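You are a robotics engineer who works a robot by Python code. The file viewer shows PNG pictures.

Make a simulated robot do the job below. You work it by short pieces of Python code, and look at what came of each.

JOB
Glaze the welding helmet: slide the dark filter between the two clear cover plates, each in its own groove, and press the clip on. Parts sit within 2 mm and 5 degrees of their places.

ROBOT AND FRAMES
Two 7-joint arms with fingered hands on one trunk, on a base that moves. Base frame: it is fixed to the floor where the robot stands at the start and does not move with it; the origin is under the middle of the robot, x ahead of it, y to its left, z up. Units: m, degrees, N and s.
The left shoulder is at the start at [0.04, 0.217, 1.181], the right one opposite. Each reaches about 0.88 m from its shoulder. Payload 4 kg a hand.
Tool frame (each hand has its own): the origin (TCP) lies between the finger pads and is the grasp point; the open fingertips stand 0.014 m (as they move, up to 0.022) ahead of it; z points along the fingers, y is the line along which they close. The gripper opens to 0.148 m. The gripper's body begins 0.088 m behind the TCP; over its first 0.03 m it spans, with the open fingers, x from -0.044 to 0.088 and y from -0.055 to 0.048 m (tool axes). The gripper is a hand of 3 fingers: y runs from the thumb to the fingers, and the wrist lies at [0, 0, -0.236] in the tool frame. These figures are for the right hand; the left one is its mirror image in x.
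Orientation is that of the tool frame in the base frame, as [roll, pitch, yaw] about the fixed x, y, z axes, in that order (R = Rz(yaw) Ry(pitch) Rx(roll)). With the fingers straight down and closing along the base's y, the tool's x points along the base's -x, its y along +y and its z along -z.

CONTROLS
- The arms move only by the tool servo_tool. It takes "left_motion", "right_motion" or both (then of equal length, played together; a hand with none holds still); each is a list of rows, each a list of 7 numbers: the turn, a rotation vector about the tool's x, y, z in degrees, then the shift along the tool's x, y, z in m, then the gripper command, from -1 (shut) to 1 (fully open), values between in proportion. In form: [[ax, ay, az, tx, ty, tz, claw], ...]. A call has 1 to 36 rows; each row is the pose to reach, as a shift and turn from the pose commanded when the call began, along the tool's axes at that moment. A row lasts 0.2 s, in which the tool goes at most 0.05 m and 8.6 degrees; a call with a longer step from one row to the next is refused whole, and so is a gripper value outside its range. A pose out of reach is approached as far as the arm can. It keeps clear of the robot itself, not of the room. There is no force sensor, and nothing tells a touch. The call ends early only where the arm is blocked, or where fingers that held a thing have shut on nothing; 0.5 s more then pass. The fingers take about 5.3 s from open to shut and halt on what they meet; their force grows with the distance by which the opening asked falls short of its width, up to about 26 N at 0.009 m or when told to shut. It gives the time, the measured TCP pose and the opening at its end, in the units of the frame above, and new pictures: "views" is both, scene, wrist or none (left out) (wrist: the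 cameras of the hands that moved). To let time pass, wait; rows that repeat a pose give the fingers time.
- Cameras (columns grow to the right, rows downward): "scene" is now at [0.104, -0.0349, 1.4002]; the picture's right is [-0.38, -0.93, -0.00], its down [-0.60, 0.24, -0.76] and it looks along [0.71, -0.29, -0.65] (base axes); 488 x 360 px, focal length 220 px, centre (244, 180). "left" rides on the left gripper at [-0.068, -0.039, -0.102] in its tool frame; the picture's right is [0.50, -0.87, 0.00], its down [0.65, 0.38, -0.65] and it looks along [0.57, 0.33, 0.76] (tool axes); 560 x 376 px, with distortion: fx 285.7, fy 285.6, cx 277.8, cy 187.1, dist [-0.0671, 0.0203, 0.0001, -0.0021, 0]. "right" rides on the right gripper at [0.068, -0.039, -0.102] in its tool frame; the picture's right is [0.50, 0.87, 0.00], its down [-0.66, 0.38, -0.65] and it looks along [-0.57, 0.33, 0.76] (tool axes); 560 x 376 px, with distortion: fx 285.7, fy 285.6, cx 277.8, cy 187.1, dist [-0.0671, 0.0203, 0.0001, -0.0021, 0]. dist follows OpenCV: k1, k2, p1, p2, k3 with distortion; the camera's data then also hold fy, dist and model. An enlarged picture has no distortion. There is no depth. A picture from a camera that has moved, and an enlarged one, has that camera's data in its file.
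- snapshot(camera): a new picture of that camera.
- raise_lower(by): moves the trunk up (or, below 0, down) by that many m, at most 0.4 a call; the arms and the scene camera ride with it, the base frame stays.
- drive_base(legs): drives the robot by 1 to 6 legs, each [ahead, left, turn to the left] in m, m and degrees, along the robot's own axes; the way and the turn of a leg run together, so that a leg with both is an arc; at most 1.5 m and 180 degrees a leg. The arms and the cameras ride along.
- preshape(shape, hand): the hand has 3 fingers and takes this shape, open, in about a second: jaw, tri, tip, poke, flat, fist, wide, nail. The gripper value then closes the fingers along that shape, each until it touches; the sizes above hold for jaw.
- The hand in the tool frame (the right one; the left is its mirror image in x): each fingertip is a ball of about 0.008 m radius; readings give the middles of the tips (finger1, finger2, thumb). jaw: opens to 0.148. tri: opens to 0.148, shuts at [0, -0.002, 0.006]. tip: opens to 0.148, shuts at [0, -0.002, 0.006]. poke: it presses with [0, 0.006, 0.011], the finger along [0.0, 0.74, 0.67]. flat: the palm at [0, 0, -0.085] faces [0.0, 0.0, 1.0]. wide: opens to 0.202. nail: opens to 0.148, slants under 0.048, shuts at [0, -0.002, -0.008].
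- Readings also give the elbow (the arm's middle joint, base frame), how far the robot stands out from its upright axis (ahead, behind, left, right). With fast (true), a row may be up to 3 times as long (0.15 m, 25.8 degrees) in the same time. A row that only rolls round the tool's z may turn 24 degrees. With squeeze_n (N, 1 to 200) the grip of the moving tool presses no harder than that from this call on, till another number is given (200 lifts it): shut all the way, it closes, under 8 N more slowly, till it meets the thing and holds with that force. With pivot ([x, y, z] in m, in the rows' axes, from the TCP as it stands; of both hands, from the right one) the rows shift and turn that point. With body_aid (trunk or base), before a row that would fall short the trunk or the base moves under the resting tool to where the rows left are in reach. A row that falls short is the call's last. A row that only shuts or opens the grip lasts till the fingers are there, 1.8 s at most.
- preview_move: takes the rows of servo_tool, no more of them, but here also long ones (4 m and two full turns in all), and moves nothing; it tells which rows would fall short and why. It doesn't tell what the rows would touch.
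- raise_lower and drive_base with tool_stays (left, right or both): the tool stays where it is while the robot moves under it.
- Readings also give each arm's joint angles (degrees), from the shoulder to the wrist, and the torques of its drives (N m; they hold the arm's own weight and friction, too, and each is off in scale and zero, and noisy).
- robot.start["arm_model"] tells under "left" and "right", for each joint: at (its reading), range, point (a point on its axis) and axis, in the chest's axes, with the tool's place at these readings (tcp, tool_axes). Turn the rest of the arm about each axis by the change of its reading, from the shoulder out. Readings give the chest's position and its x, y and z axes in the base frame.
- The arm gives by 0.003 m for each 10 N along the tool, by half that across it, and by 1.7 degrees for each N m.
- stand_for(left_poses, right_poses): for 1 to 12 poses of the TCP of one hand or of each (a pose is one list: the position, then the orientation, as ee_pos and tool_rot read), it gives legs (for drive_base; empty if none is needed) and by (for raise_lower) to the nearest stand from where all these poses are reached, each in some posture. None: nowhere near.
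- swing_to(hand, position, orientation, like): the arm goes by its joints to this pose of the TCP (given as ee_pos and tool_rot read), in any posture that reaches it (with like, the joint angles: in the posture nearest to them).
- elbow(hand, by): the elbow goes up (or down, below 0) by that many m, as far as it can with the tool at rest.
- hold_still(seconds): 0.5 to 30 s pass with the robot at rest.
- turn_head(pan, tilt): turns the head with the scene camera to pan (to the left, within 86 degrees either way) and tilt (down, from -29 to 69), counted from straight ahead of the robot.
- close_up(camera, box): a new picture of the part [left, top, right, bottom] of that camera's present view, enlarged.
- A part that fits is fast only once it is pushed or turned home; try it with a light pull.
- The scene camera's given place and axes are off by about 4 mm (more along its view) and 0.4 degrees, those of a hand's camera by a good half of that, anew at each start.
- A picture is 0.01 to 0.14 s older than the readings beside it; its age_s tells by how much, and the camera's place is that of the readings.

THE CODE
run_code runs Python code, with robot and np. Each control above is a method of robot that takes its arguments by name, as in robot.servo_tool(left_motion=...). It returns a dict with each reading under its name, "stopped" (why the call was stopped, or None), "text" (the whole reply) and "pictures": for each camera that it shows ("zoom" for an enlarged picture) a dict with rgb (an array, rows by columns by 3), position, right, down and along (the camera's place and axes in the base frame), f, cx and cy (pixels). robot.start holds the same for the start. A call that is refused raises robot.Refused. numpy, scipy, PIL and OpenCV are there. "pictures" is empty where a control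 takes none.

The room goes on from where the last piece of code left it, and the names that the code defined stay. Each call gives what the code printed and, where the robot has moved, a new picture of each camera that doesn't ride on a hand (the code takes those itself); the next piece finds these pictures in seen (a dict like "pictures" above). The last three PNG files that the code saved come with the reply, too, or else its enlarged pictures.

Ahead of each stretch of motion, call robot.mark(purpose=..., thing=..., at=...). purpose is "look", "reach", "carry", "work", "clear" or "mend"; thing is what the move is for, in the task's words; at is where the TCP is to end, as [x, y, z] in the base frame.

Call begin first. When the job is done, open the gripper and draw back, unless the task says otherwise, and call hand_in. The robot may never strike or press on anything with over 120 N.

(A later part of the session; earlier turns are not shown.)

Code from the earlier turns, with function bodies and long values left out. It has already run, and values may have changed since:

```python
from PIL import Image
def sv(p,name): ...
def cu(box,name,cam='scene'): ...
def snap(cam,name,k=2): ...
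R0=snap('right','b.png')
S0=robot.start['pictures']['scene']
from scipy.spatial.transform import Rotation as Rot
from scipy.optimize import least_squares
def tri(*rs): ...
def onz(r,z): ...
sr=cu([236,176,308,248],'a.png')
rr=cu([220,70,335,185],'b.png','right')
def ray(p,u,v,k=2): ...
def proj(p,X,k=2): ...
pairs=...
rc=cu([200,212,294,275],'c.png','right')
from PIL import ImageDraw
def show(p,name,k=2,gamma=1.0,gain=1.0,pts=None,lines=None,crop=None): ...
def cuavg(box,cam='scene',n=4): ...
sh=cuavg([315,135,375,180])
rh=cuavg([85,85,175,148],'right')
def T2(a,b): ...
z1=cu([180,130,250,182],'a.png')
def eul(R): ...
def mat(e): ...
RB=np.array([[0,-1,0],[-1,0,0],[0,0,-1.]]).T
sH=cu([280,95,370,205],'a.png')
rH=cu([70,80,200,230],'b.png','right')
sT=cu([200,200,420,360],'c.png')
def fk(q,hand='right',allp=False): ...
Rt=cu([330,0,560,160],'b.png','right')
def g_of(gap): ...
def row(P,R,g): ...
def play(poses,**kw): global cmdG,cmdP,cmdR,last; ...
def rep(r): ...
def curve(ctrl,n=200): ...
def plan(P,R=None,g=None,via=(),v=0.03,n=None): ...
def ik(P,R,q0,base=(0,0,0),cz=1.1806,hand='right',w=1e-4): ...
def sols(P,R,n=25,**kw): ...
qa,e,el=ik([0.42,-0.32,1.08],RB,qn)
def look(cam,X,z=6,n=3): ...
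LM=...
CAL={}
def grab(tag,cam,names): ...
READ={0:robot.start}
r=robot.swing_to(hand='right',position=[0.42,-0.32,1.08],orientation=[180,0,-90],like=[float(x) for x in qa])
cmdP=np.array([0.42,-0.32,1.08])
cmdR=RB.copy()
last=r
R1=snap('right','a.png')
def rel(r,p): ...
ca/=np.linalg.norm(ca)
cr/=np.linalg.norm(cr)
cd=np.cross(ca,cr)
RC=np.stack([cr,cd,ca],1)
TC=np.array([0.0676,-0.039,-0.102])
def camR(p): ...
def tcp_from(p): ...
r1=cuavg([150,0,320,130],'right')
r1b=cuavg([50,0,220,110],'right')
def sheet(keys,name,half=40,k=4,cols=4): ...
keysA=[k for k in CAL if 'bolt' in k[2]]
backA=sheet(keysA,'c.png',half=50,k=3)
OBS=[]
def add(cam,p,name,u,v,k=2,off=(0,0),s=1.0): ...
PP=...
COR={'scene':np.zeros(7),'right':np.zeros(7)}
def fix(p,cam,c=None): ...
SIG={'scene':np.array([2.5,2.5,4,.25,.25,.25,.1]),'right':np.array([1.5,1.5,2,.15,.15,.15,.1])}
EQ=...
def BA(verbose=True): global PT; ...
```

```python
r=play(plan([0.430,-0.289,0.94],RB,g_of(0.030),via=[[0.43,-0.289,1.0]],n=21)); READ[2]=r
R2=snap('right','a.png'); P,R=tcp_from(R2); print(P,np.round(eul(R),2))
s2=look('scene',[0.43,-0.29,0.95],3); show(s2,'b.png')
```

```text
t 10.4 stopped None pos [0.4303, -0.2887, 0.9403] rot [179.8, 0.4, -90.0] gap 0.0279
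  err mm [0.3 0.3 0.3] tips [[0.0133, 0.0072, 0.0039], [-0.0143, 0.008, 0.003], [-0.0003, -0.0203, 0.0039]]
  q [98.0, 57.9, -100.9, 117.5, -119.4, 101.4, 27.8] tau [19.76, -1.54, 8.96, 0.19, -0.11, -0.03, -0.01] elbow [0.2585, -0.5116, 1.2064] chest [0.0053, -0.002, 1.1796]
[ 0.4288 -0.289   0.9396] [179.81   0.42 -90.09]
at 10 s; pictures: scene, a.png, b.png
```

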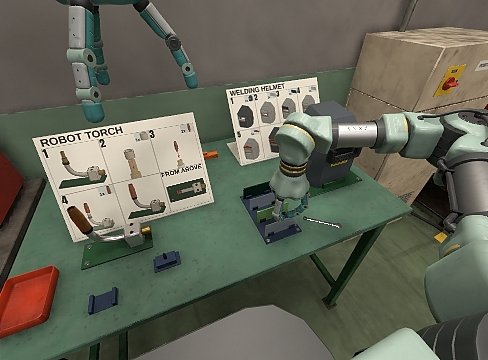

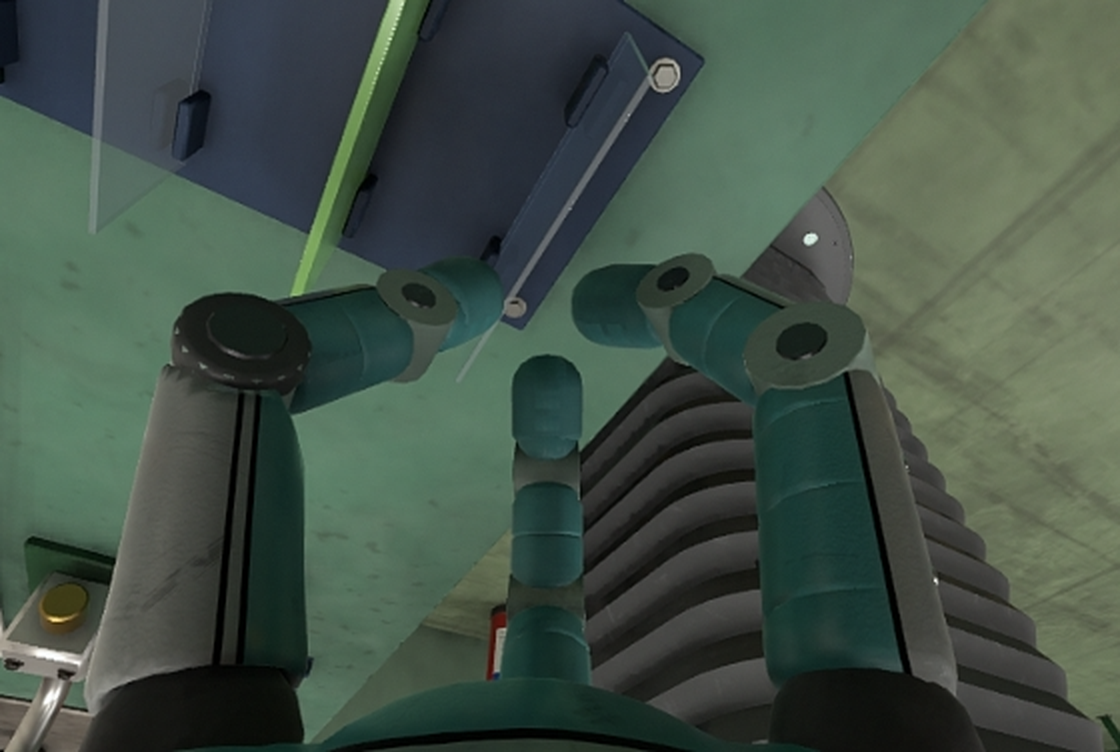

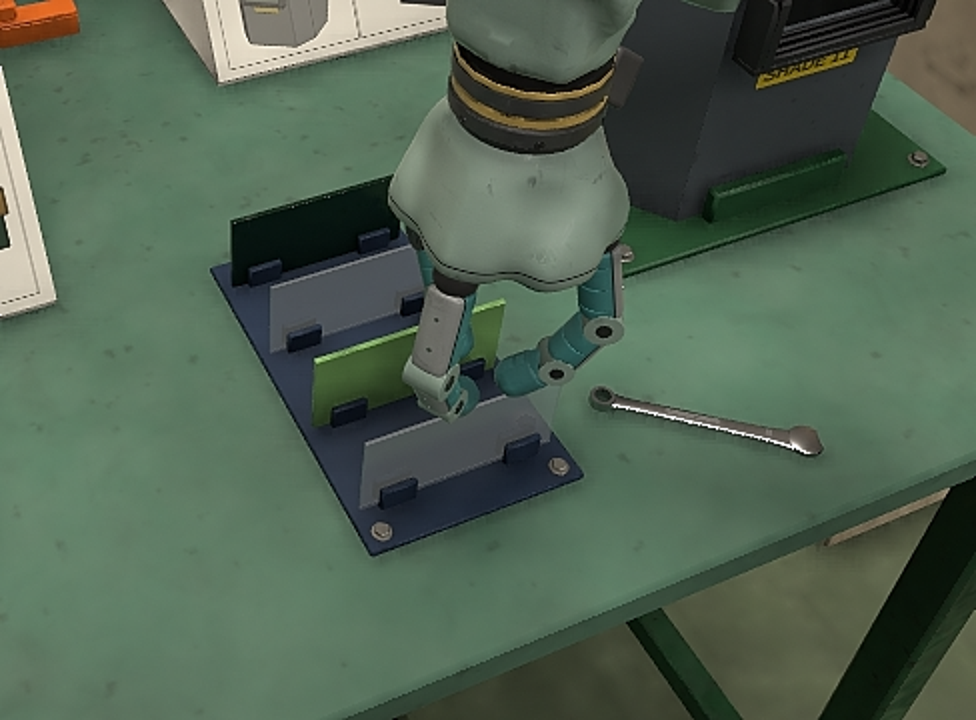

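```python
def tool_ray(p,u,v,k=2):
    P,R=tcp_from(p); o,d=ray(fix(p,'right'),u,v,k); return R.T@(o-P),R.T@d
def onplane(r,n,c): o,d=r; n=np.array(n,float); return o+d*(c-n@o)/(n@d)
for nme,uv in {'dip':(420,294),'pip':(245,330)}.items(): print('thumb',nme,onplane(tool_ray(R2,*uv),[1,0,0],0.009))
for nme,uv,sv_ in [('dip',(673,279),(557,374)),('pip',(802,341),(603,332))]:
    X=onplane(tool_ray(R2,*uv),[0.5,-0.866,0],0.009); print('f1',nme,X,X@[.866,.5,0])
    P,R=tcp_from(R2); X,e=tri(ray(fix(R2,'right'),*uv),ray(fix(s2,'scene'),*sv_)); X=R.T@(X-P); print('   tri',X,X@[.866,.5,0],X@[.5,-.866,0],e)
grab(2,'right',['boltL','boltR'])
r2=cuavg([220,0,380,110],'right'); show(r2,'a.png')
r2b=cuavg([180,100,340,210],'right'); show(r2b,'b.png')
r2c=cuavg([20,30,180,140],'right'); show(r2c,'c.png')
```

```text
thumb dip [ 0.009  -0.0318 -0.016 ]
thumb pip [ 0.009  -0.053  -0.0414]
f1 dip [ 0.033   0.0086 -0.0115] 0.03286589011306937
   tri [0.0287 0.0166 0.0019] 0.03312497298409023 -5.638058794346084e-07 [0.0015, 0.0015]
f1 pip [ 0.0459  0.0161 -0.0405] 0.04784780161174693
   tri [ 0.0418  0.0259 -0.0293] 0.049181497460518045 -0.001547401731032475 [0.0002, 0.0002]
at 10 s; pictures: a.png, b.png, c.png
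```

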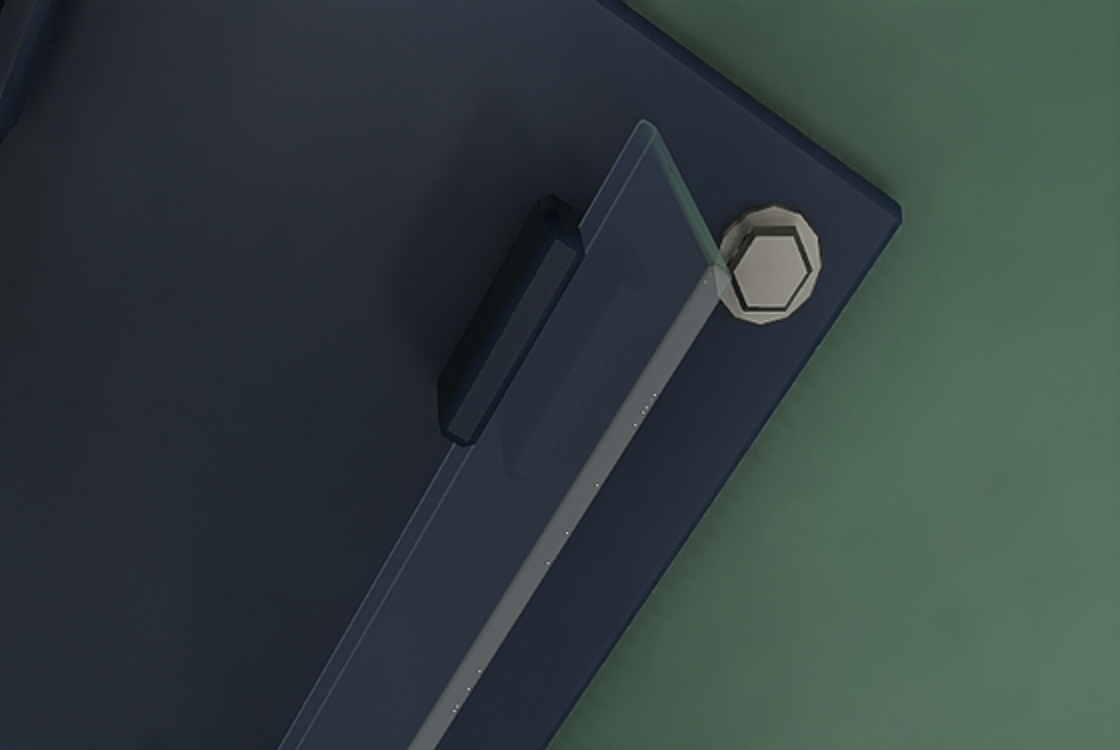

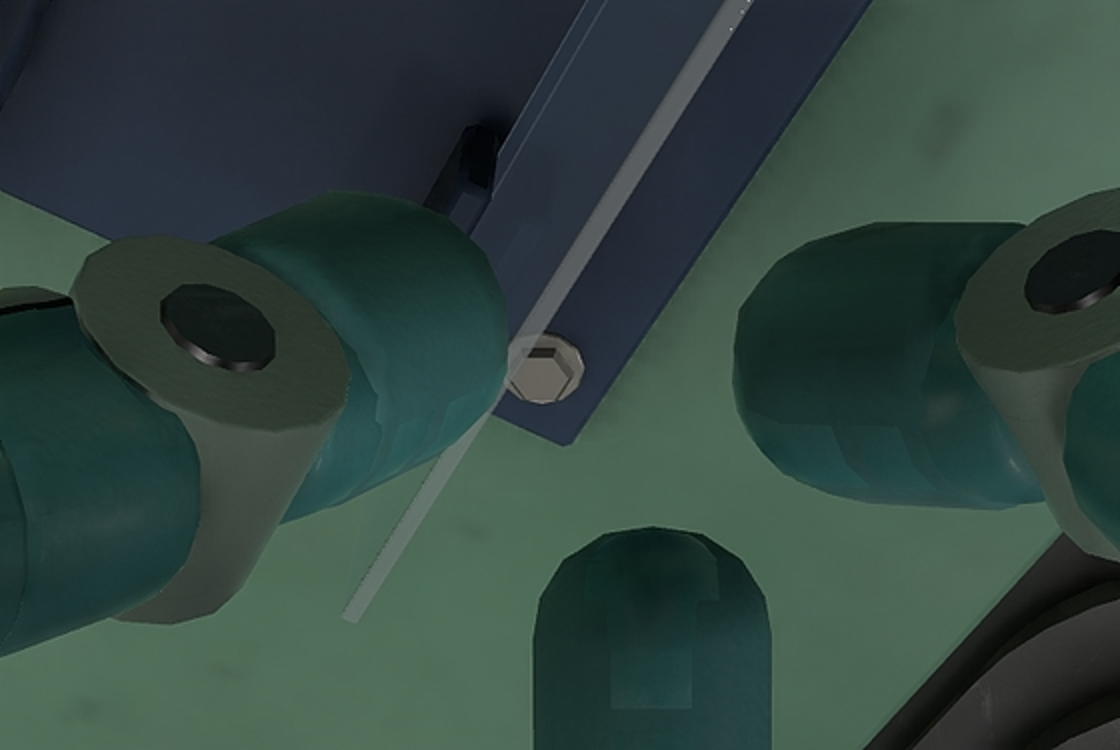

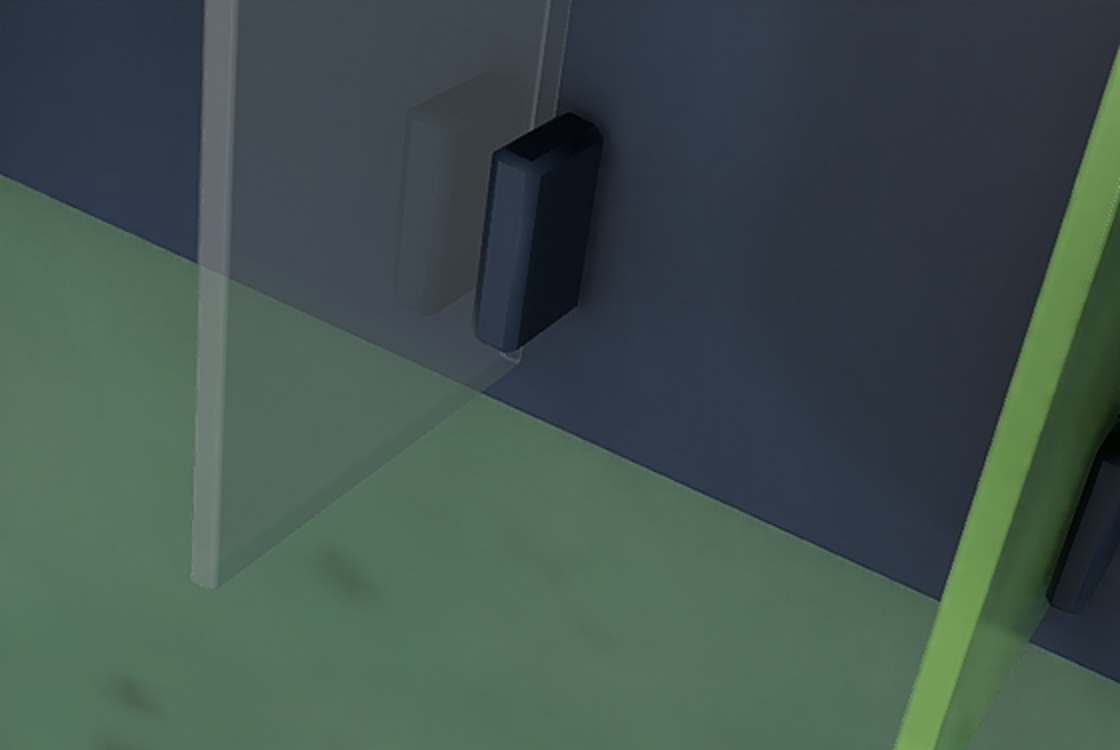

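```python
for k,a in {'boltR':(770,272),'p1TR':(720,268),'p1BR':(648,123)}.items(): add('right',r2,k,*a)
for k,a in {'boltL':(540,379),'p1TL':(349,621)}.items(): add('right',r2b,k,*a)
for k,a in {'p2TL':(204,585),'p2BL':(511,360)}.items(): add('right',r2c,k,*a)
BA(['p1TL','p1TR','p1BL','p1BR','p2TL','p2TR','dTL','dTR','dBL','brow','r1+','r2+','r3+','r4+','r4b+'])
P,R=tcp_from(R2); q=fix(r2b,'right')
circ=[]
for t in last['right_fingertips']:
    c=P+R@np.array(t); d=c-q['position']; d/=np.linalg.norm(d); a=np.cross(d,[0,0,1]); a/=np.linalg.norm(a); b=np.cross(d,a)
    circ.append([c+0.008*(a*np.cos(x)+b*np.sin(x)) for x in np.linspace(0,2*np.pi,30)])
show(q,'a.png',lines=circ,gain=1.6)
```

```text
scene [-1.0791  3.9899  0.6772 -0.2699  0.3682  0.3036 -0.007 ] [1.3598 1.8233 1.6085 0.1177 0.1321 0.1095 0.0972]
right [ 3.3636  0.8448 -0.9216  0.4076  0.0096  0.0796 -0.1574] [0.3773 1.1396 1.3071 0.0498 0.0788 0.1098 0.1244]
rms 0.5588493538999508 []
brow [ 0.5408 -0.5023  1.0289] [0.7 0.7 1.8]
dBL [ 0.5937 -0.2361  0.8524] [0.5 0.7 1.8]
dTL [ 0.5949 -0.2361  0.903 ] [0.5 0.7 1.7]
dTR [ 0.5943 -0.3432  0.903 ] [0.7 0.7 1.7]
p1BL [ 0.431  -0.2356  0.8524] [0.4 0.4 1.8]
p1BR [ 0.4306 -0.3425  0.8524] [0.3 0.3 1.8]
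p1TL [ 0.4312 -0.2356  0.9031] [0.4 0.4 1.7]
p1TR [ 0.4307 -0.3423  0.9031] [0.3 0.3 1.7]
p2TL [ 0.5403 -0.236   0.903 ] [0.5 0.6 1.7]
p2TR [ 0.54   -0.3429  0.903 ] [0.5 0.6 1.7]
r1+ [ 0.5394 -0.5135  1.0192] [0.7 0.7 1.8]
r2+ [ 0.5345 -0.5135  1.0191] [0.7 0.7 1.8]
r3+ [ 0.5283 -0.5135  1.0192] [0.7 0.7 1.8]
r4+ [ 0.5231 -0.5134  1.0193] [0.7 0.7 1.8]
r4b+ [ 0.5212 -0.5137  0.9781] [0.7 0.6 1.8]
at 10 s; pictures: a.png
```

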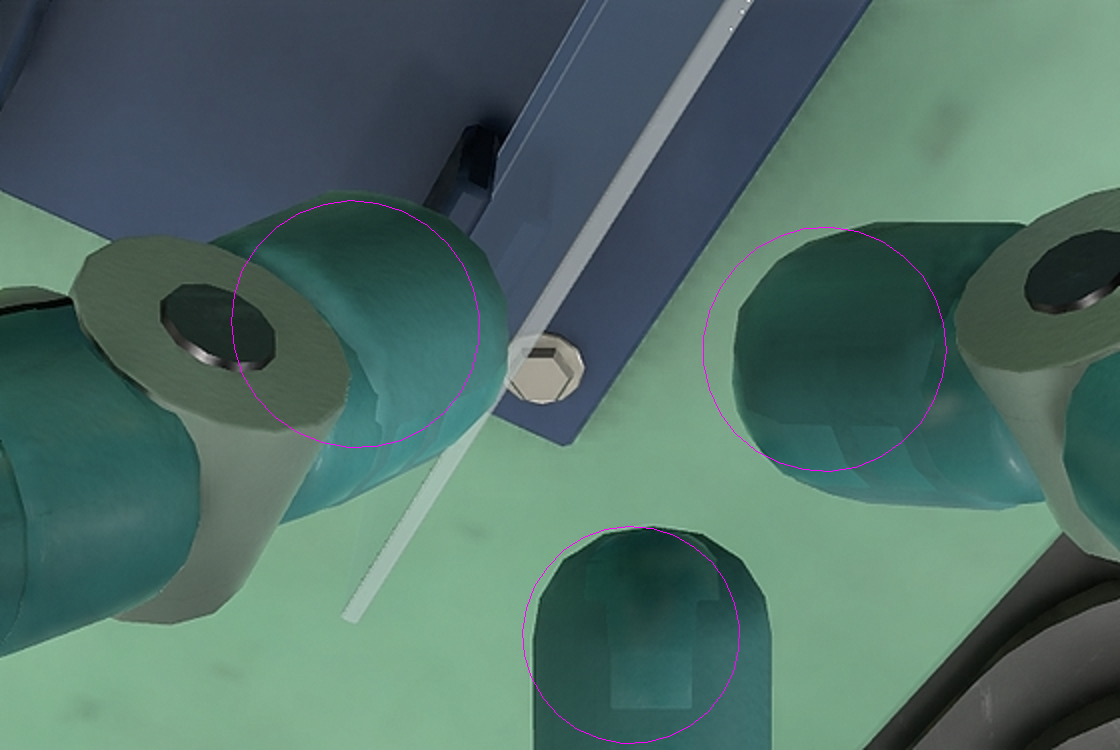

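```python
TOBS=[]  # pic, tool point, u,v (k=1), sigma px
def addtip(p,t,u,v,k=2,s=4): TOBS.append((p,np.array(t),(u+.5)/k-.5,(v+.5)/k-.5,s))
for t,uv in zip(READ[2]['right_fingertips'],[(866,360),(652,646),(374,325)]): addtip(r2b,t,*uv)
addtip(rc,robot.start['right_fingertips'][1],883,625)
DIST=[('p1TL','p1TR',0.108,0.0007),('dTL','dTR',0.108,0.0007)]
POSE={}
def pkey(p): return tuple(np.round(p['position'],4))
_fix=fix
def fixp(p,cam):
    q=_fix(p,cam); d=POSE.get(pkey(p))
    if d is not None:
        R=camR(q); q['position']=q['position']+R@d[:3]*1e-3; R=R@Rot.from_rotvec(np.radians(d[3:6])).as_matrix(); q['right'],q['down'],q['along']=R.T
    return q
def BA(verbose=True):
    global PT
    names=sorted({o[2] for o in OBS}); X0=[]
    for nme in names:
        if nme in PT: X0.append(PT[nme]); continue
        rs=[ray(fixp(o[1],o[0]),o[3],o[4],1) for o in OBS if o[2]==nme]
        X0.append(tri(*rs)[0] if np.ptp([r[0] for r in rs],axis=0).max()>0.01 else rs[0][0]+rs[0][1]*0.5)
    ix={n:i for i,n in enumerate(names)}
    pk=sorted({(pkey(o[1]),o[0]) for o in OBS}); px={k[0]:i for i,k in enumerate(pk)}; J=np.array([px[pkey(o[1])] for o in OBS]); npk=len(pk)
    PS=np.array([[.6,.6,.6,.06,.06,.06] if k[1]=='right' else [.2,.2,.2,.02,.02,.02] for k in pk])
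    Rs=np.array([camR(o[1]) for o in OBS]); Cs=np.array([o[1]['position'] for o in OBS]); F=np.array([o[1]['f'] for o in OBS])
    UV=np.array([[o[3]+.5-o[1]['cx'],o[4]+.5-o[1]['cy']] for o in OBS]); S=np.array([o[5] for o in OBS]); I=np.array([ix[o[2]] for o in OBS]); K=np.array([0 if o[0]=='scene' else 1 for o in OBS])
    n0=14+6*npk
    def res(x):
        c=x[:14].reshape(2,7); D=x[14:n0].reshape(-1,6); X=x[n0:].reshape(-1,3)*1e-3
        cc=c[K,:6]+D[J]
        Y=np.einsum('nji,nj->ni',Rs,X[I]-Cs)-cc[:,:3]*1e-3
        Y=np.einsum('nji,nj->ni',Rot.from_rotvec(np.radians(cc[:,3:6])).as_matrix(),Y)
        sg=np.hypot(S*0.6,F*0.0001/Y[:,2])
        e=(Y[:,:2]/Y[:,2:]*(F*(1+c[K,6]/100))[:,None]-UV)/sg[:,None]
        out=[e.ravel(),c[0]/SIG['scene'],c[1]/SIG['right'],(D/PS).ravel()]
        Rr=Rot.from_rotvec(np.radians(c[1,3:6])).as_matrix()
        for p,t,u,v,s_ in TOBS:
            y=Rr.T@(RC.T@(t-TC)-c[1,:3]*1e-3); out.append((y[:2]/y[2]*p['f']*(1+c[1,6]/100)-[u+.5-p['cx'],v+.5-p['cy']])/s_)
        for ax,ns in EQ:
            v=np.array([X[ix[n],ax] for n in ns if n in ix]); out.append((v-v.mean())/1e-4)
        out.append([(np.linalg.norm(X[ix[a]]-X[ix[b]])-d)/s_ for a,b,d,s_ in DIST])
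        return np.concatenate(out)
    s=least_squares(res,np.r_[COR['scene'],COR['right'],np.ravel([POSE.get(k[0],np.zeros(6)) for k in pk]),np.ravel(X0)*1e3],loss='soft_l1',f_scale=3)
    COR['scene'],COR['right']=s.x[:7],s.x[7:14]; sd=np.sqrt(np.diag(np.linalg.pinv(s.jac.T@s.jac)))
    for k,d in zip(pk,s.x[14:n0].reshape(-1,6)): POSE[k[0]]=d
    PT=dict(zip(names,s.x[n0:].reshape(-1,3)*1e-3))
    print('scene',COR['scene'],sd[:7]); print('right',COR['right'],sd[7:14])
    print([(k[0][2].item(),np.round(POSE[k[0]],2).tolist()) for k in pk if k[1]=='right'])
    e=s.fun[:2*len(OBS)].reshape(-1,2); print('rms',np.sqrt((e**2).mean()),[(OBS[i][0],OBS[i][2],np.round(e[i],1)) for i in range(len(OBS)) if np.abs(e[i]).max()>2.5])
    if verbose:
        for i,n in enumerate(names):
            if verbose is True or n in verbose: print(n,PT[n],np.round(sd[n0+3*i:n0+3+3*i],1))
BA(['p1TL','p1TR','p1BL','p1BR','p2TL','p2TR','dTL','dTR','dBL','brow','r1+','r2+','r3+','r4+','r4b+'])
for a,b in [('p1TL','p1TR')]:
    P,R=tcp_from(R2); print(R.T@((PT[a]+PT[b])/2-P-camR(R2)@POSE[pkey(R2)][:3]*1e-3))
```

```text
scene [ 0.089   5.4493  0.3701 -0.1118  0.1299  0.2971 -0.008 ] [1.3498 1.4745 1.46   0.1111 0.1265 0.1018 0.0964]
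right [ 1.126  -0.2867 -1.4532  0.1498  0.2185 -0.0389 -0.043 ] [0.419  0.3342 0.8601 0.0741 0.1053 0.1073 0.0962]
[(1.4146, [0.21, -0.12, -0.18, 0.01, 0.02, -0.0]), (1.1796, [-0.3, -0.38, -0.61, 0.01, -0.0, -0.01]), (1.041, [-0.01, 0.21, 0.26, 0.01, -0.0, 0.01])]
rms 0.5309932188452485 []
brow [ 0.5429 -0.5019  1.0282] [0.8 0.8 1. ]
dBL [ 0.5951 -0.2346  0.8521] [0.8 0.9 1. ]
dTL [ 0.5965 -0.2347  0.9025] [0.8 0.9 0.9]
dTR [ 0.5964 -0.3421  0.9025] [0.8 0.9 0.9]
p1BL [ 0.4322 -0.2346  0.8521] [0.6 0.7 1. ]
p1BR [ 0.4323 -0.3417  0.8521] [0.6 0.6 1. ]
p1TL [ 0.4325 -0.2345  0.9026] [0.5 0.7 0.9]
p1TR [ 0.4325 -0.3415  0.9026] [0.5 0.6 0.9]
p2TL [ 0.5418 -0.2347  0.9025] [0.7 0.8 0.9]
p2TR [ 0.5418 -0.3418  0.9026] [0.7 0.8 0.9]
r1+ [ 0.5415 -0.5131  1.0185] [0.9 0.8 1. ]
r2+ [ 0.5367 -0.5132  1.0184] [0.9 0.8 1. ]
r3+ [ 0.5304 -0.5132  1.0184] [0.8 0.8 1. ]
r4+ [ 0.5252 -0.5131  1.0185] [0.8 0.8 1. ]
r4b+ [ 0.5234 -0.5132  0.9773] [0.8 0.8 1. ]
[-0.0004 -0.004   0.037 ]
at 10 s; pictures: none, as the robot has not moved
```

```python
ps=plan([0.4297,-0.2888,0.9025],n=6); ps+= [(ps[-1][0],RB,-1.0)]
r=play(ps,squeeze_n=12)
def hp(name='a.png'):
    p=snap('right',name); P,R=tcp_from(p); print('camTCP',P,np.round(eul(R),2),'d',(P-cmdP)*1e3); return p
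R3=hp()
s3=look('scene',[0.43,-0.29,0.89],5); show(s3,'b.png',gain=1.3)
```

```text
t 13.7 stopped None pos [0.4291, -0.2877, 0.9034] rot [179.8, 0.4, -90.0] gap 0.0025
  err mm [-0.6  1.1  0.9] tips [[0.0058, 0.0035, 0.0042], [-0.0058, 0.0048, 0.0043], [-0.0001, -0.009, 0.0052]]
  q [92.9, 57.6, -101.6, 117.3, -122.2, 97.0, 30.4] tau [19.58, -0.35, 8.81, 0.53, 0.05, 0.11, 0.03] elbow [0.2596, -0.5093, 1.1857] chest [0.0055, -0.0021, 1.1796]
camTCP [ 0.4274 -0.2873  0.9018] [179.88   0.45 -90.1 ] d [-2.2976  1.4712 -0.6796]
at 14 s; pictures: scene, a.png, b.png
```

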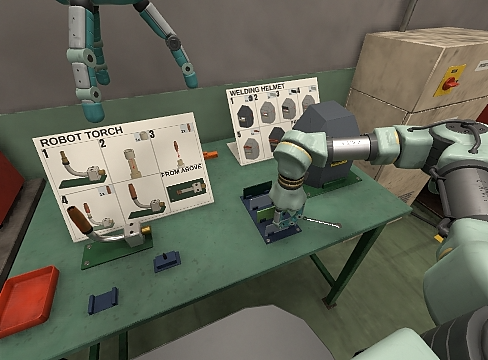

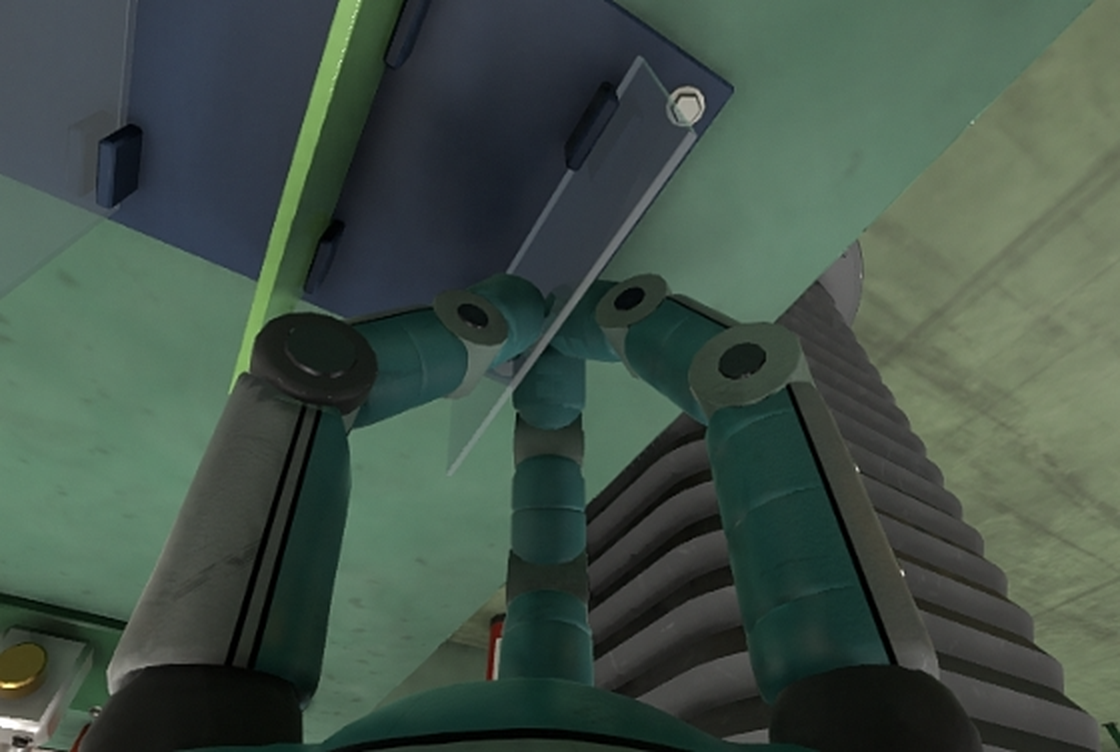

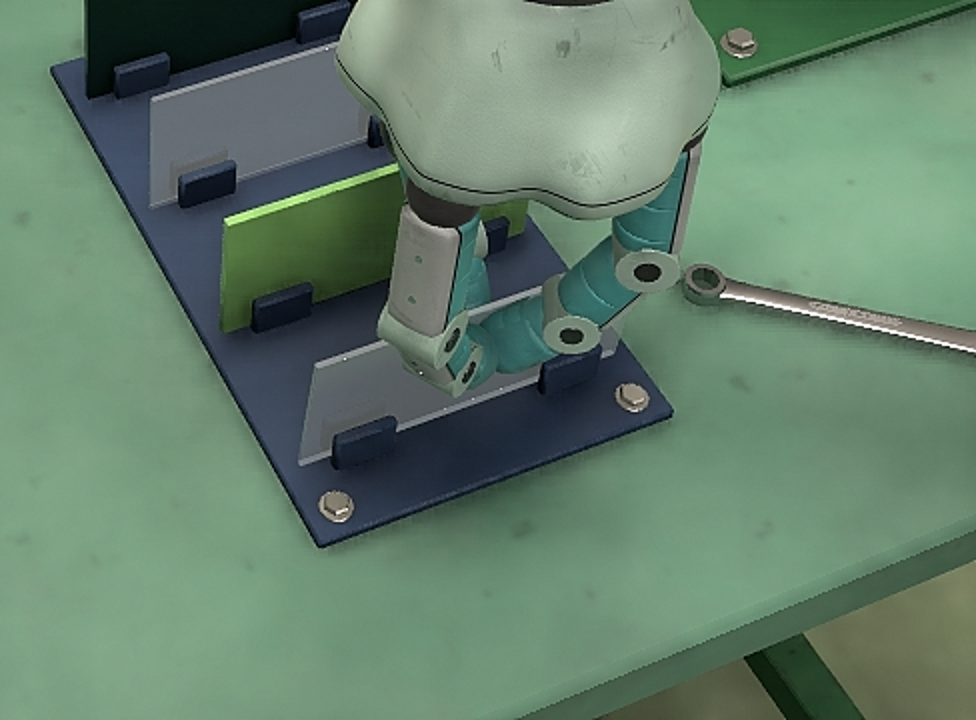

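```python
robot.mark(purpose='carry',thing='clear cover plate',at=[0.537,-0.566,1.058])
r=play(plan([0.432,-0.2888,0.975],via=[[0.432,-0.2888,0.91]],n=7))
R4=hp()
s4=look('scene',[0.43,-0.29,0.95],6); show(s4,'b.png',gain=1.3)
def tl(p,X): P,R=tcp_from(p); return P+R@np.array(X)
r4=look('right',tl(R4,[0.045,-0.002,0.02]),4); show(r4,'c.png',gain=1.3)
```

```text
t 15.4 stopped None pos [0.4318, -0.2889, 0.9749] rot [179.7, 0.0, -90.1] gap 0.0025
  err mm [-0.2 -0.1 -0.1] tips [[0.0058, 0.0035, 0.0042], [-0.0058, 0.0048, 0.0043], [-0.0001, -0.009, 0.0052]]
  q [102.7, 57.3, -100.6, 116.8, -117.1, 105.5, 25.4] tau [20.9, -2.44, 9.16, -0.53, 0.05, 0.12, -0.05] elbow [0.2582, -0.5093, 1.2283] chest [0.0053, -0.0026, 1.1801]
camTCP [ 0.4314 -0.2866  0.975 ] [179.72   0.08 -90.05] d [-0.6443  2.1712 -0.0152]
at 15 s; pictures: scene, a.png, b.png, c.png
```

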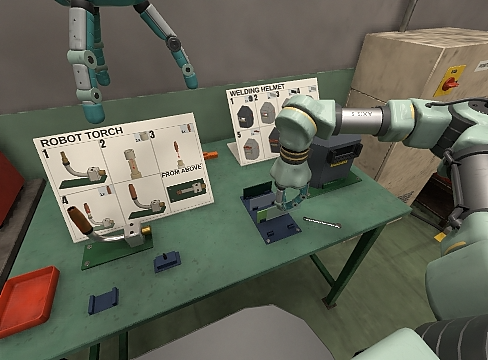

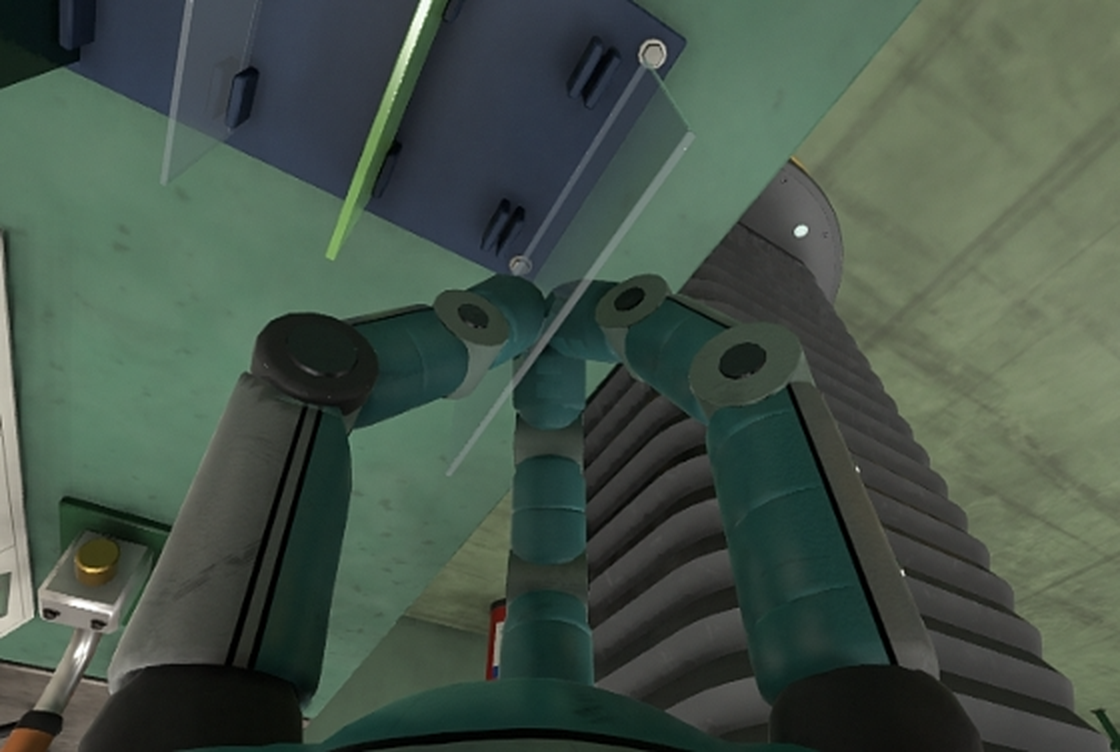

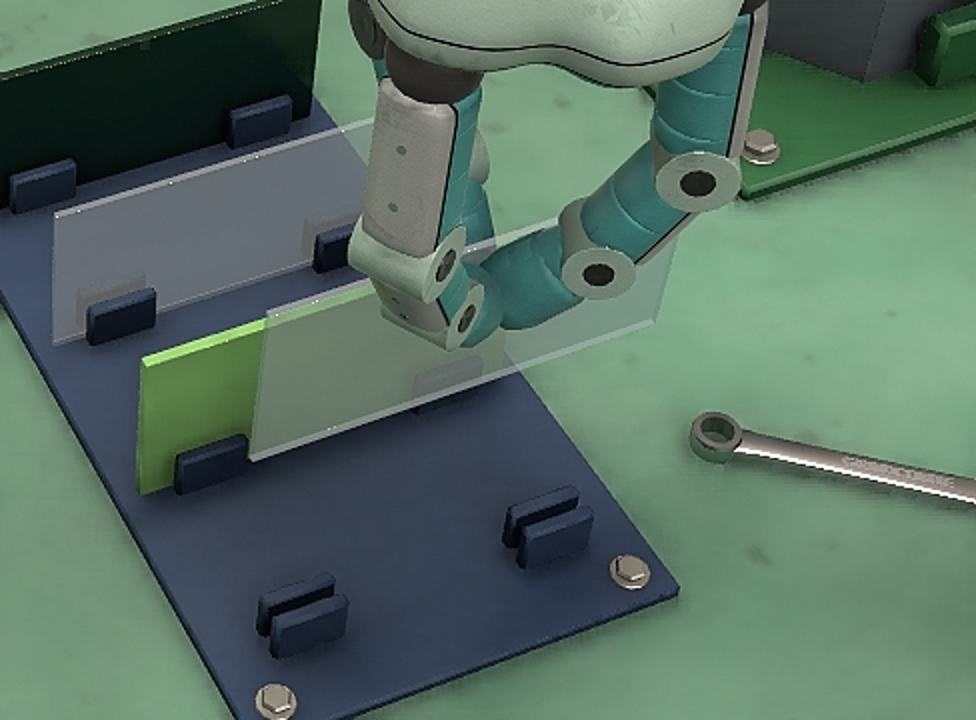

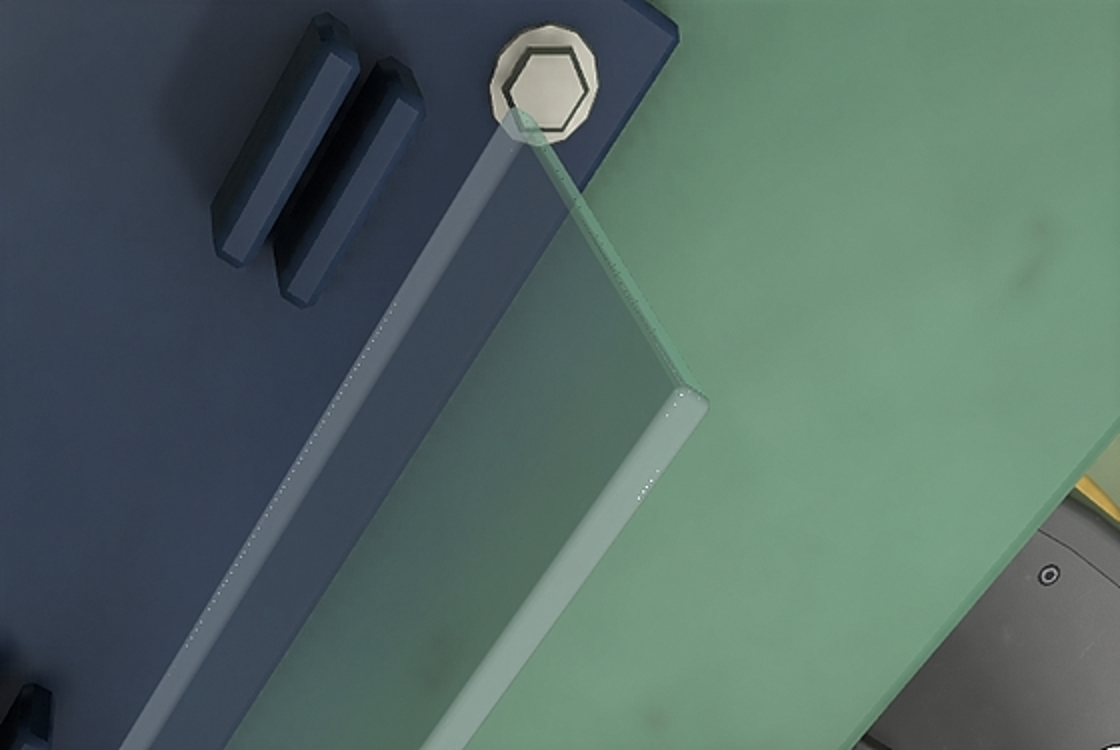

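```python
r4b=look('right',tl(R4,[-0.054,-0.002,0.025]),3); show(r4b,'a.png',gain=1.3)
```

```text
at 15 s; pictures: a.png
```

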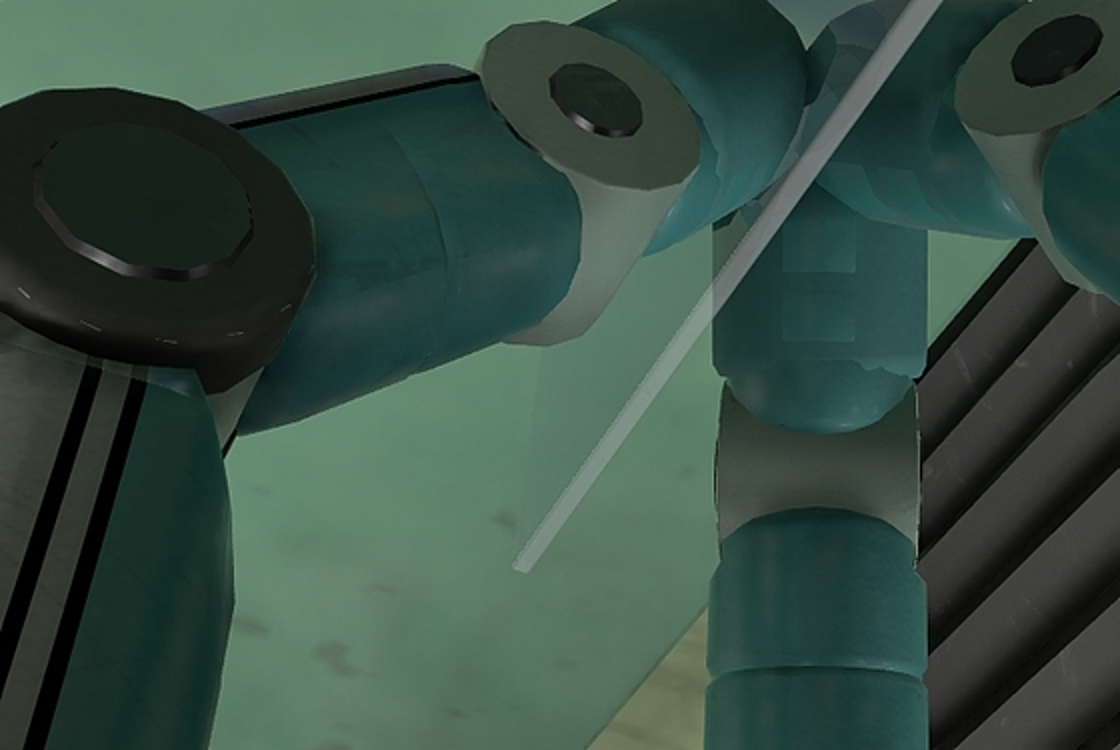

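```python
add('right',r4,'boltR',547,91); add('scene',s4,'boltR',631,568); add('scene',s4,'boltL',276,699); add('scene',s4,'hbolt',761,140); add('scene',s4,'gTL',141,361); add('scene',s4,'p2TL',54,215); add('scene',s4,'wrench',717,429)
BA(False)
PW,PH=0.1074,0.0507
CORN={'TL':[0,PW/2,PH],'TR':[0,-PW/2,PH],'BL':[0,PW/2,0],'BR':[0,-PW/2,0]}
def fitobj(obs,X0,model=CORN,edges=()):
    # obs: (pic,cam,corner,u,v); edges: (pic,cam,cornerA,cornerB,u,v)
    O=[(ray(fixp(p,c),u,v),np.array(model[n] if isinstance(n,str) else n),0.00025 if c=='scene' else 0.00012) for p,c,n,u,v in obs]
    E=[(ray(fixp(p,c),u,v),np.array(model[a]),np.array(model[b]),0.00025 if c=='scene' else 0.00012) for p,c,a,b,u,v in edges]
    def f(x):
        R=Rot.from_rotvec(x[3:]).as_matrix(); out=[np.cross(x[:3]+R@m-o,d)/s for (o,d),m,s in O]
        for (o,d),a,b,s in E:
            n=np.cross(R@(b-a),d); n/=np.linalg.norm(n); out.append([n@(x[:3]+R@a-o)/s])
        return np.concatenate(out)
    s=least_squares(f,np.r_[X0,0,0,0],x_scale=[1e-3]*3+[1e-2]*3)
    sd=np.sqrt(np.diag(np.linalg.pinv(s.jac.T@s.jac)))
    print('obj',s.x[:3],'rot deg',np.degrees(s.x[3:]),'sd',sd[:3]*1e3,np.degrees(sd[3:]),'res',np.round(np.linalg.norm(s.fun[:3*len(O)].reshape(-1,3),axis=1),1),np.round(s.fun[3*len(O):],1))
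    return s.x[:3],Rot.from_rotvec(s.x[3:]).as_matrix()
oh=[(r4,'right','TR',695,394),(r4,'right','BR',523,113),(r4b,'right','TL',519,571)]
os_=[(s4,'scene','TL',268,313),(s4,'scene','BL',250,460),(s4,'scene','BR',655,319)]
Xp,Rp=fitobj(oh,[0.434,-0.288,0.925])
Xp,Rp=fitobj(oh+os_,[0.434,-0.288,0.925])
P,R=tcp_from(R4); print('in tool',R.T@(Xp-P),R.T@(Xp+Rp@[0,0,PH]-P))
Xt,Rt_=R.T@(Xp-P),R.T@Rp
# right-hand ribs from the scene picture
q=fixp(sh,'scene'); z=PT['r2+'][2]
for n,a in {'r4+':(346,451),'r4-':(394,439),'r3+':(311,426),'r2+':(268,393),'r1+':(236,369),'R r4+':(1171,233),'R r4-':(1213,223),'R r3+':(1130,207),'R r3-':(1174,197),'R r2+':(1085,178),'R r2-':(1127,169),'R r1+':(1050,157),'R r1-':(1093,149)}.items(): print(n,onz(ray(q,a[0]+300,a[1]+100,4),z))
print(PT['hbolt'],PT['hbolt2'],PT['brow'],onz(ray(q,1198+300,36+100,4),PT['brow'][2]))
```

```text
scene [-0.1724  5.9348  0.2881 -0.0852  0.1106  0.3073 -0.0076] [1.3324 1.4411 1.4382 0.109  0.1252 0.1012 0.0964]
right [ 1.0788 -0.3303 -1.4948  0.1347  0.2488 -0.0273 -0.0437] [0.4218 0.3334 0.862  0.0734 0.106  0.1071 0.0962]
[(1.4146, [0.28, -0.06, -0.15, -0.0, 0.03, -0.0]), (1.1796, [-0.68, -0.16, -0.48, -0.0, -0.01, -0.01]), (1.041, [-0.38, 0.44, 0.54, 0.0, -0.01, 0.0]), (1.0767, [0.85, -0.52, -0.44, 0.03, 0.03, 0.01])]
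rms 0.5357760410573316 []
obj [ 0.4342 -0.2881  0.9256] rot deg [-0.2298 -1.7374  0.024 ] sd [0.1563 0.1492 0.2267] [0.1769 0.2079 0.1167] res [0. 0. 0.] []
obj [ 0.434  -0.2882  0.9257] rot deg [-0.4176 -1.5618  0.1722] sd [0.1216 0.0924 0.135 ] [0.1152 0.1775 0.0881] res [0.5 1.2 1.2 1.9 0.8 1.7] []
in tool [ 0.0017 -0.0029  0.0493] [ 0.0012 -0.0013 -0.0014]
r4+ [ 0.5258 -0.5131  1.0181]
r4- [ 0.5257 -0.5188  1.0181]
r3+ [ 0.5307 -0.5129  1.0181]
r2+ [ 0.5371 -0.513   1.0181]
r1+ [ 0.5418 -0.5129  1.0181]
R r4+ [ 0.5257 -0.6168  1.0181]
R r4- [ 0.5255 -0.6222  1.0181]
R r3+ [ 0.5312 -0.6168  1.0181]
R r3- [ 0.5309 -0.6224  1.0181]
R r2+ [ 0.5373 -0.6168  1.0181]
R r2- [ 0.537  -0.6221  1.0181]
R r1+ [ 0.5419 -0.6166  1.0181]
R r1- [ 0.5414 -0.6218  1.0181]
[ 0.5306 -0.4554  0.8573] [ 0.5303 -0.679   0.8573] [ 0.5431 -0.5016  1.0279] [ 0.543  -0.6331  1.0279]
at 15 s; pictures: none, as the robot has not moved
```

```python
Rg=Rot.from_rotvec(np.radians([0.3,0,0])).as_matrix()@RB
r=play(plan([0.535,-0.5682,1.082],Rg,via=[[0.435,-0.32,1.07],[0.50,-0.56,1.125]],n=16))
R5=hp()
s5=look('scene',[0.535,-0.5675,1.05],6); show(s5,'b.png',gain=1.7)
r5=look('right',[0.535,-0.62,1.025],5); show(r5,'c.png',gain=1.8)
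```

```text
t 18.7 stopped stopped in row 14 (right hand): the held thing left the tool; the commanded pose is now the measured one pos [0.5176, -0.5558, 1.0985] rot [-180.0, 0.1, -90.1] gap 0.0
  err mm [-17.4  12.4  16.5] tips [[0.0059, 0.0032, 0.0069], [-0.0061, 0.0028, 0.0061], [0.0002, -0.0083, 0.0059]]
  q [120.8, 55.9, -116.5, 54.4, -118.9, 123.3, -47.0] tau [22.23, -6.9, 7.49, -0.58, -0.21, -0.14, 0.02] elbow [0.2416, -0.504, 1.2878] chest [0.005, -0.0029, 1.1812]
camTCP [ 0.5164 -0.5551  1.0987] [180.     0.24 -90.02] d [-18.5789  13.1479  16.6902]
at 19 s; pictures: scene, a.png, b.png, c.png
```

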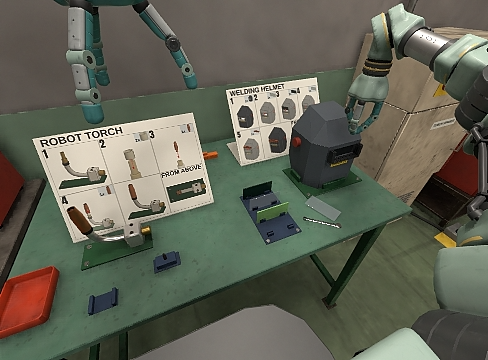

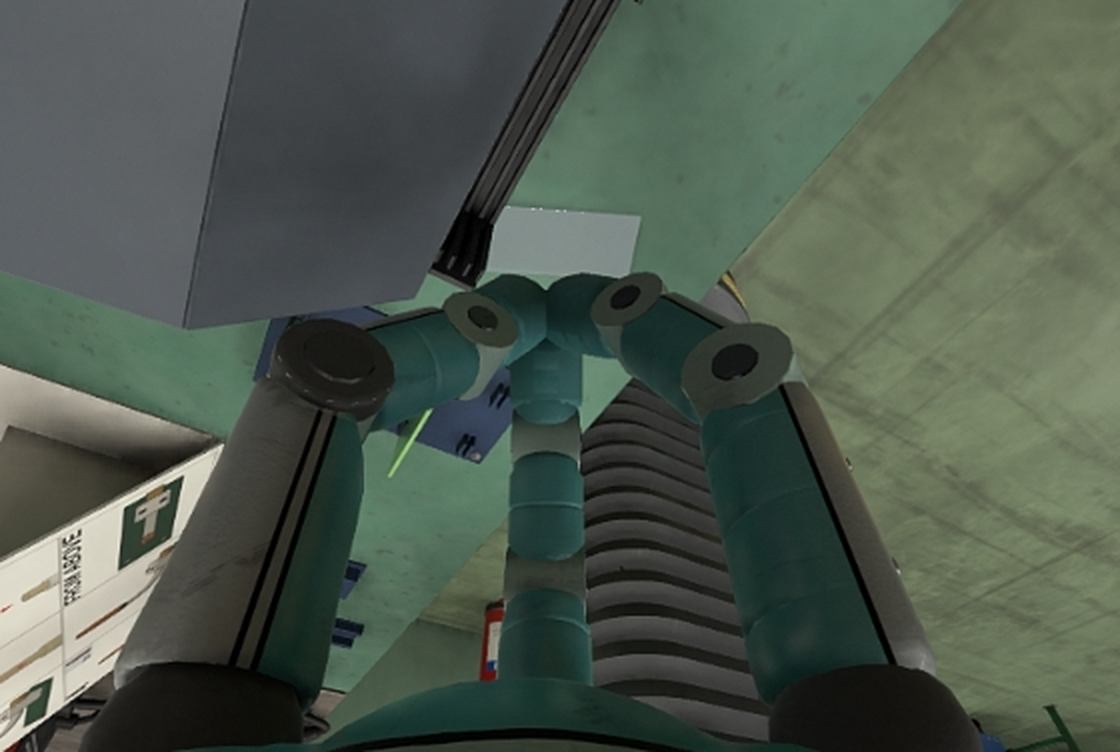

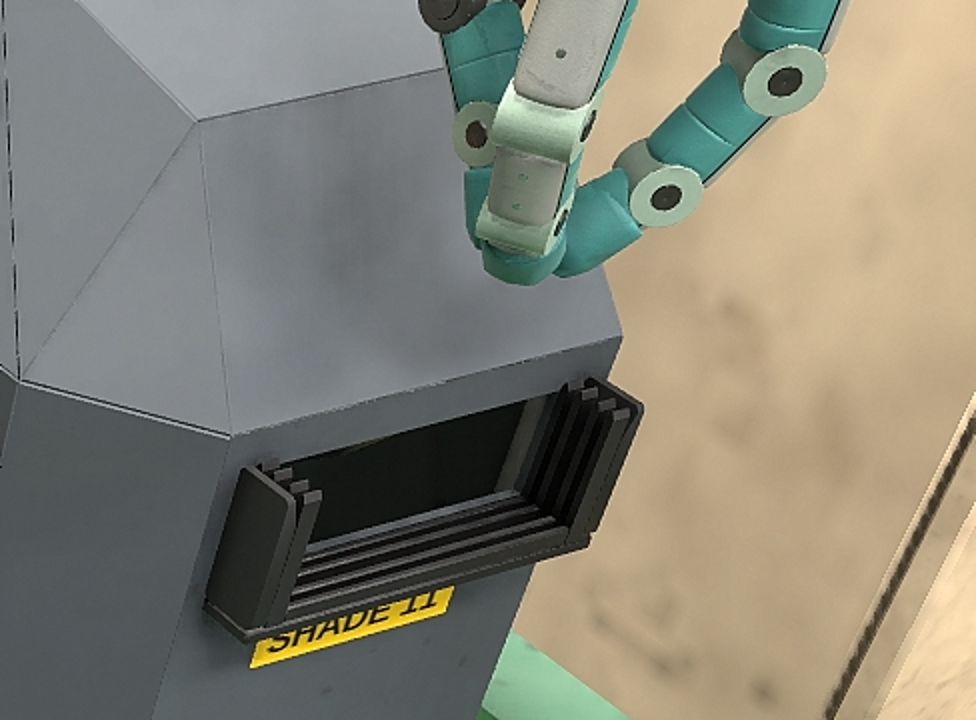

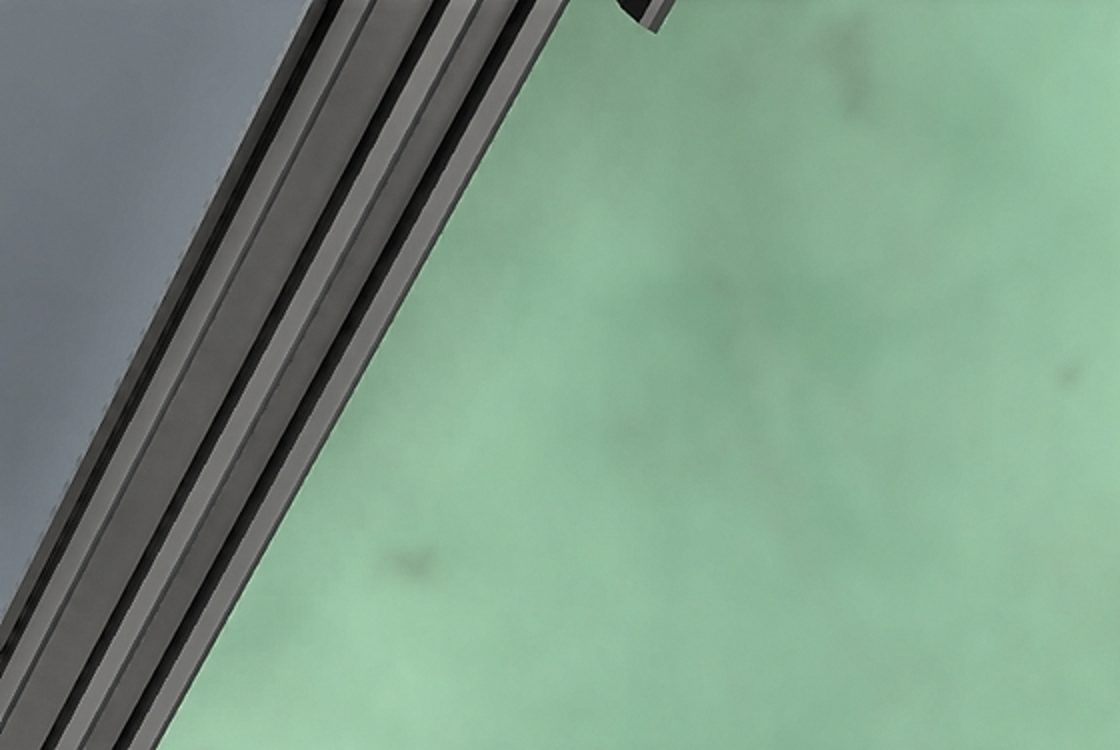

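```python
def sync(r=None):
    global cmdP,cmdR
    r=last if r is None else r
    cmdP=np.array(r['right_ee_pos'],float); cmdR=mat(r['right_tool_rot'])
sync(); print(last['text'])
s6=look('scene',[0.44,-0.45,0.85],4); show(s6,'a.png',gain=1.3)
s7=look('scene',[0.46,-0.44,0.85],6); show(s7,'b.png',gain=1.3)
r6=cuavg([205,85,335,172],'right'); show(r6,'c.png',gain=1.6)
```

```text
t: 18.7
left_ee_pos: [0.4533, -0.0115, 1.3044]
left_tool_rot: [-180.0, -0.1, -179.9]
left_finger_gap: 0.148
left_shape: jaw
left_fingertips: [[-0.0703, 0.0409, 0.0064], [0.0711, 0.0412, 0.0068], [0.0002, -0.0821, 0.0055]]
left_joint angles: [137.4, 2.6, -102.6, 60.2, -93.1, 133.2, -80.4]
left_joint torques: [15.79, 2.61, 3.43, -2.33, 0.14, -0.2, 0.11]
left_elbow: [0.2926, 0.2021, 1.4454]
right_ee_pos: [0.5176, -0.5558, 1.0985]
right_tool_rot: [-180.0, 0.1, -90.1]
right_finger_gap: 0.0
right_shape: jaw
right_fingertips: [[0.0059, 0.0032, 0.0069], [-0.0061, 0.0028, 0.0061], [0.0002, -0.0083, 0.0059]]
right_joint angles: [120.8, 55.9, -116.5, 54.4, -118.9, 123.3, -47.0]
right_joint torques: [22.23, -6.9, 7.49, -0.58, -0.21, -0.14, 0.02]
right_elbow: [0.2416, -0.504, 1.2878]
right joints allow a turn about the tool's z of: [240.0, -120.0]
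trunk travel left (down, up): [-0.352, 0.153]
robot x, y, heading: [0.0001, -0.0009, -0.3]
stands out: [0.579, 0.276, 0.276, 0.651]
chest position: [0.005, -0.0029, 1.1812]
chest axes: [[1.0, 0.0, -0.0044], [0.0001, 1.0, 0.0022], [0.0044, -0.0022, 1.0]]
head pan, tilt: [-22.2, 40.1]
stopped in row 14 (right hand): the held thing left the tool; the commanded pose is now the measured one
at 19 s; pictures: a.png, b.png, c.png
```

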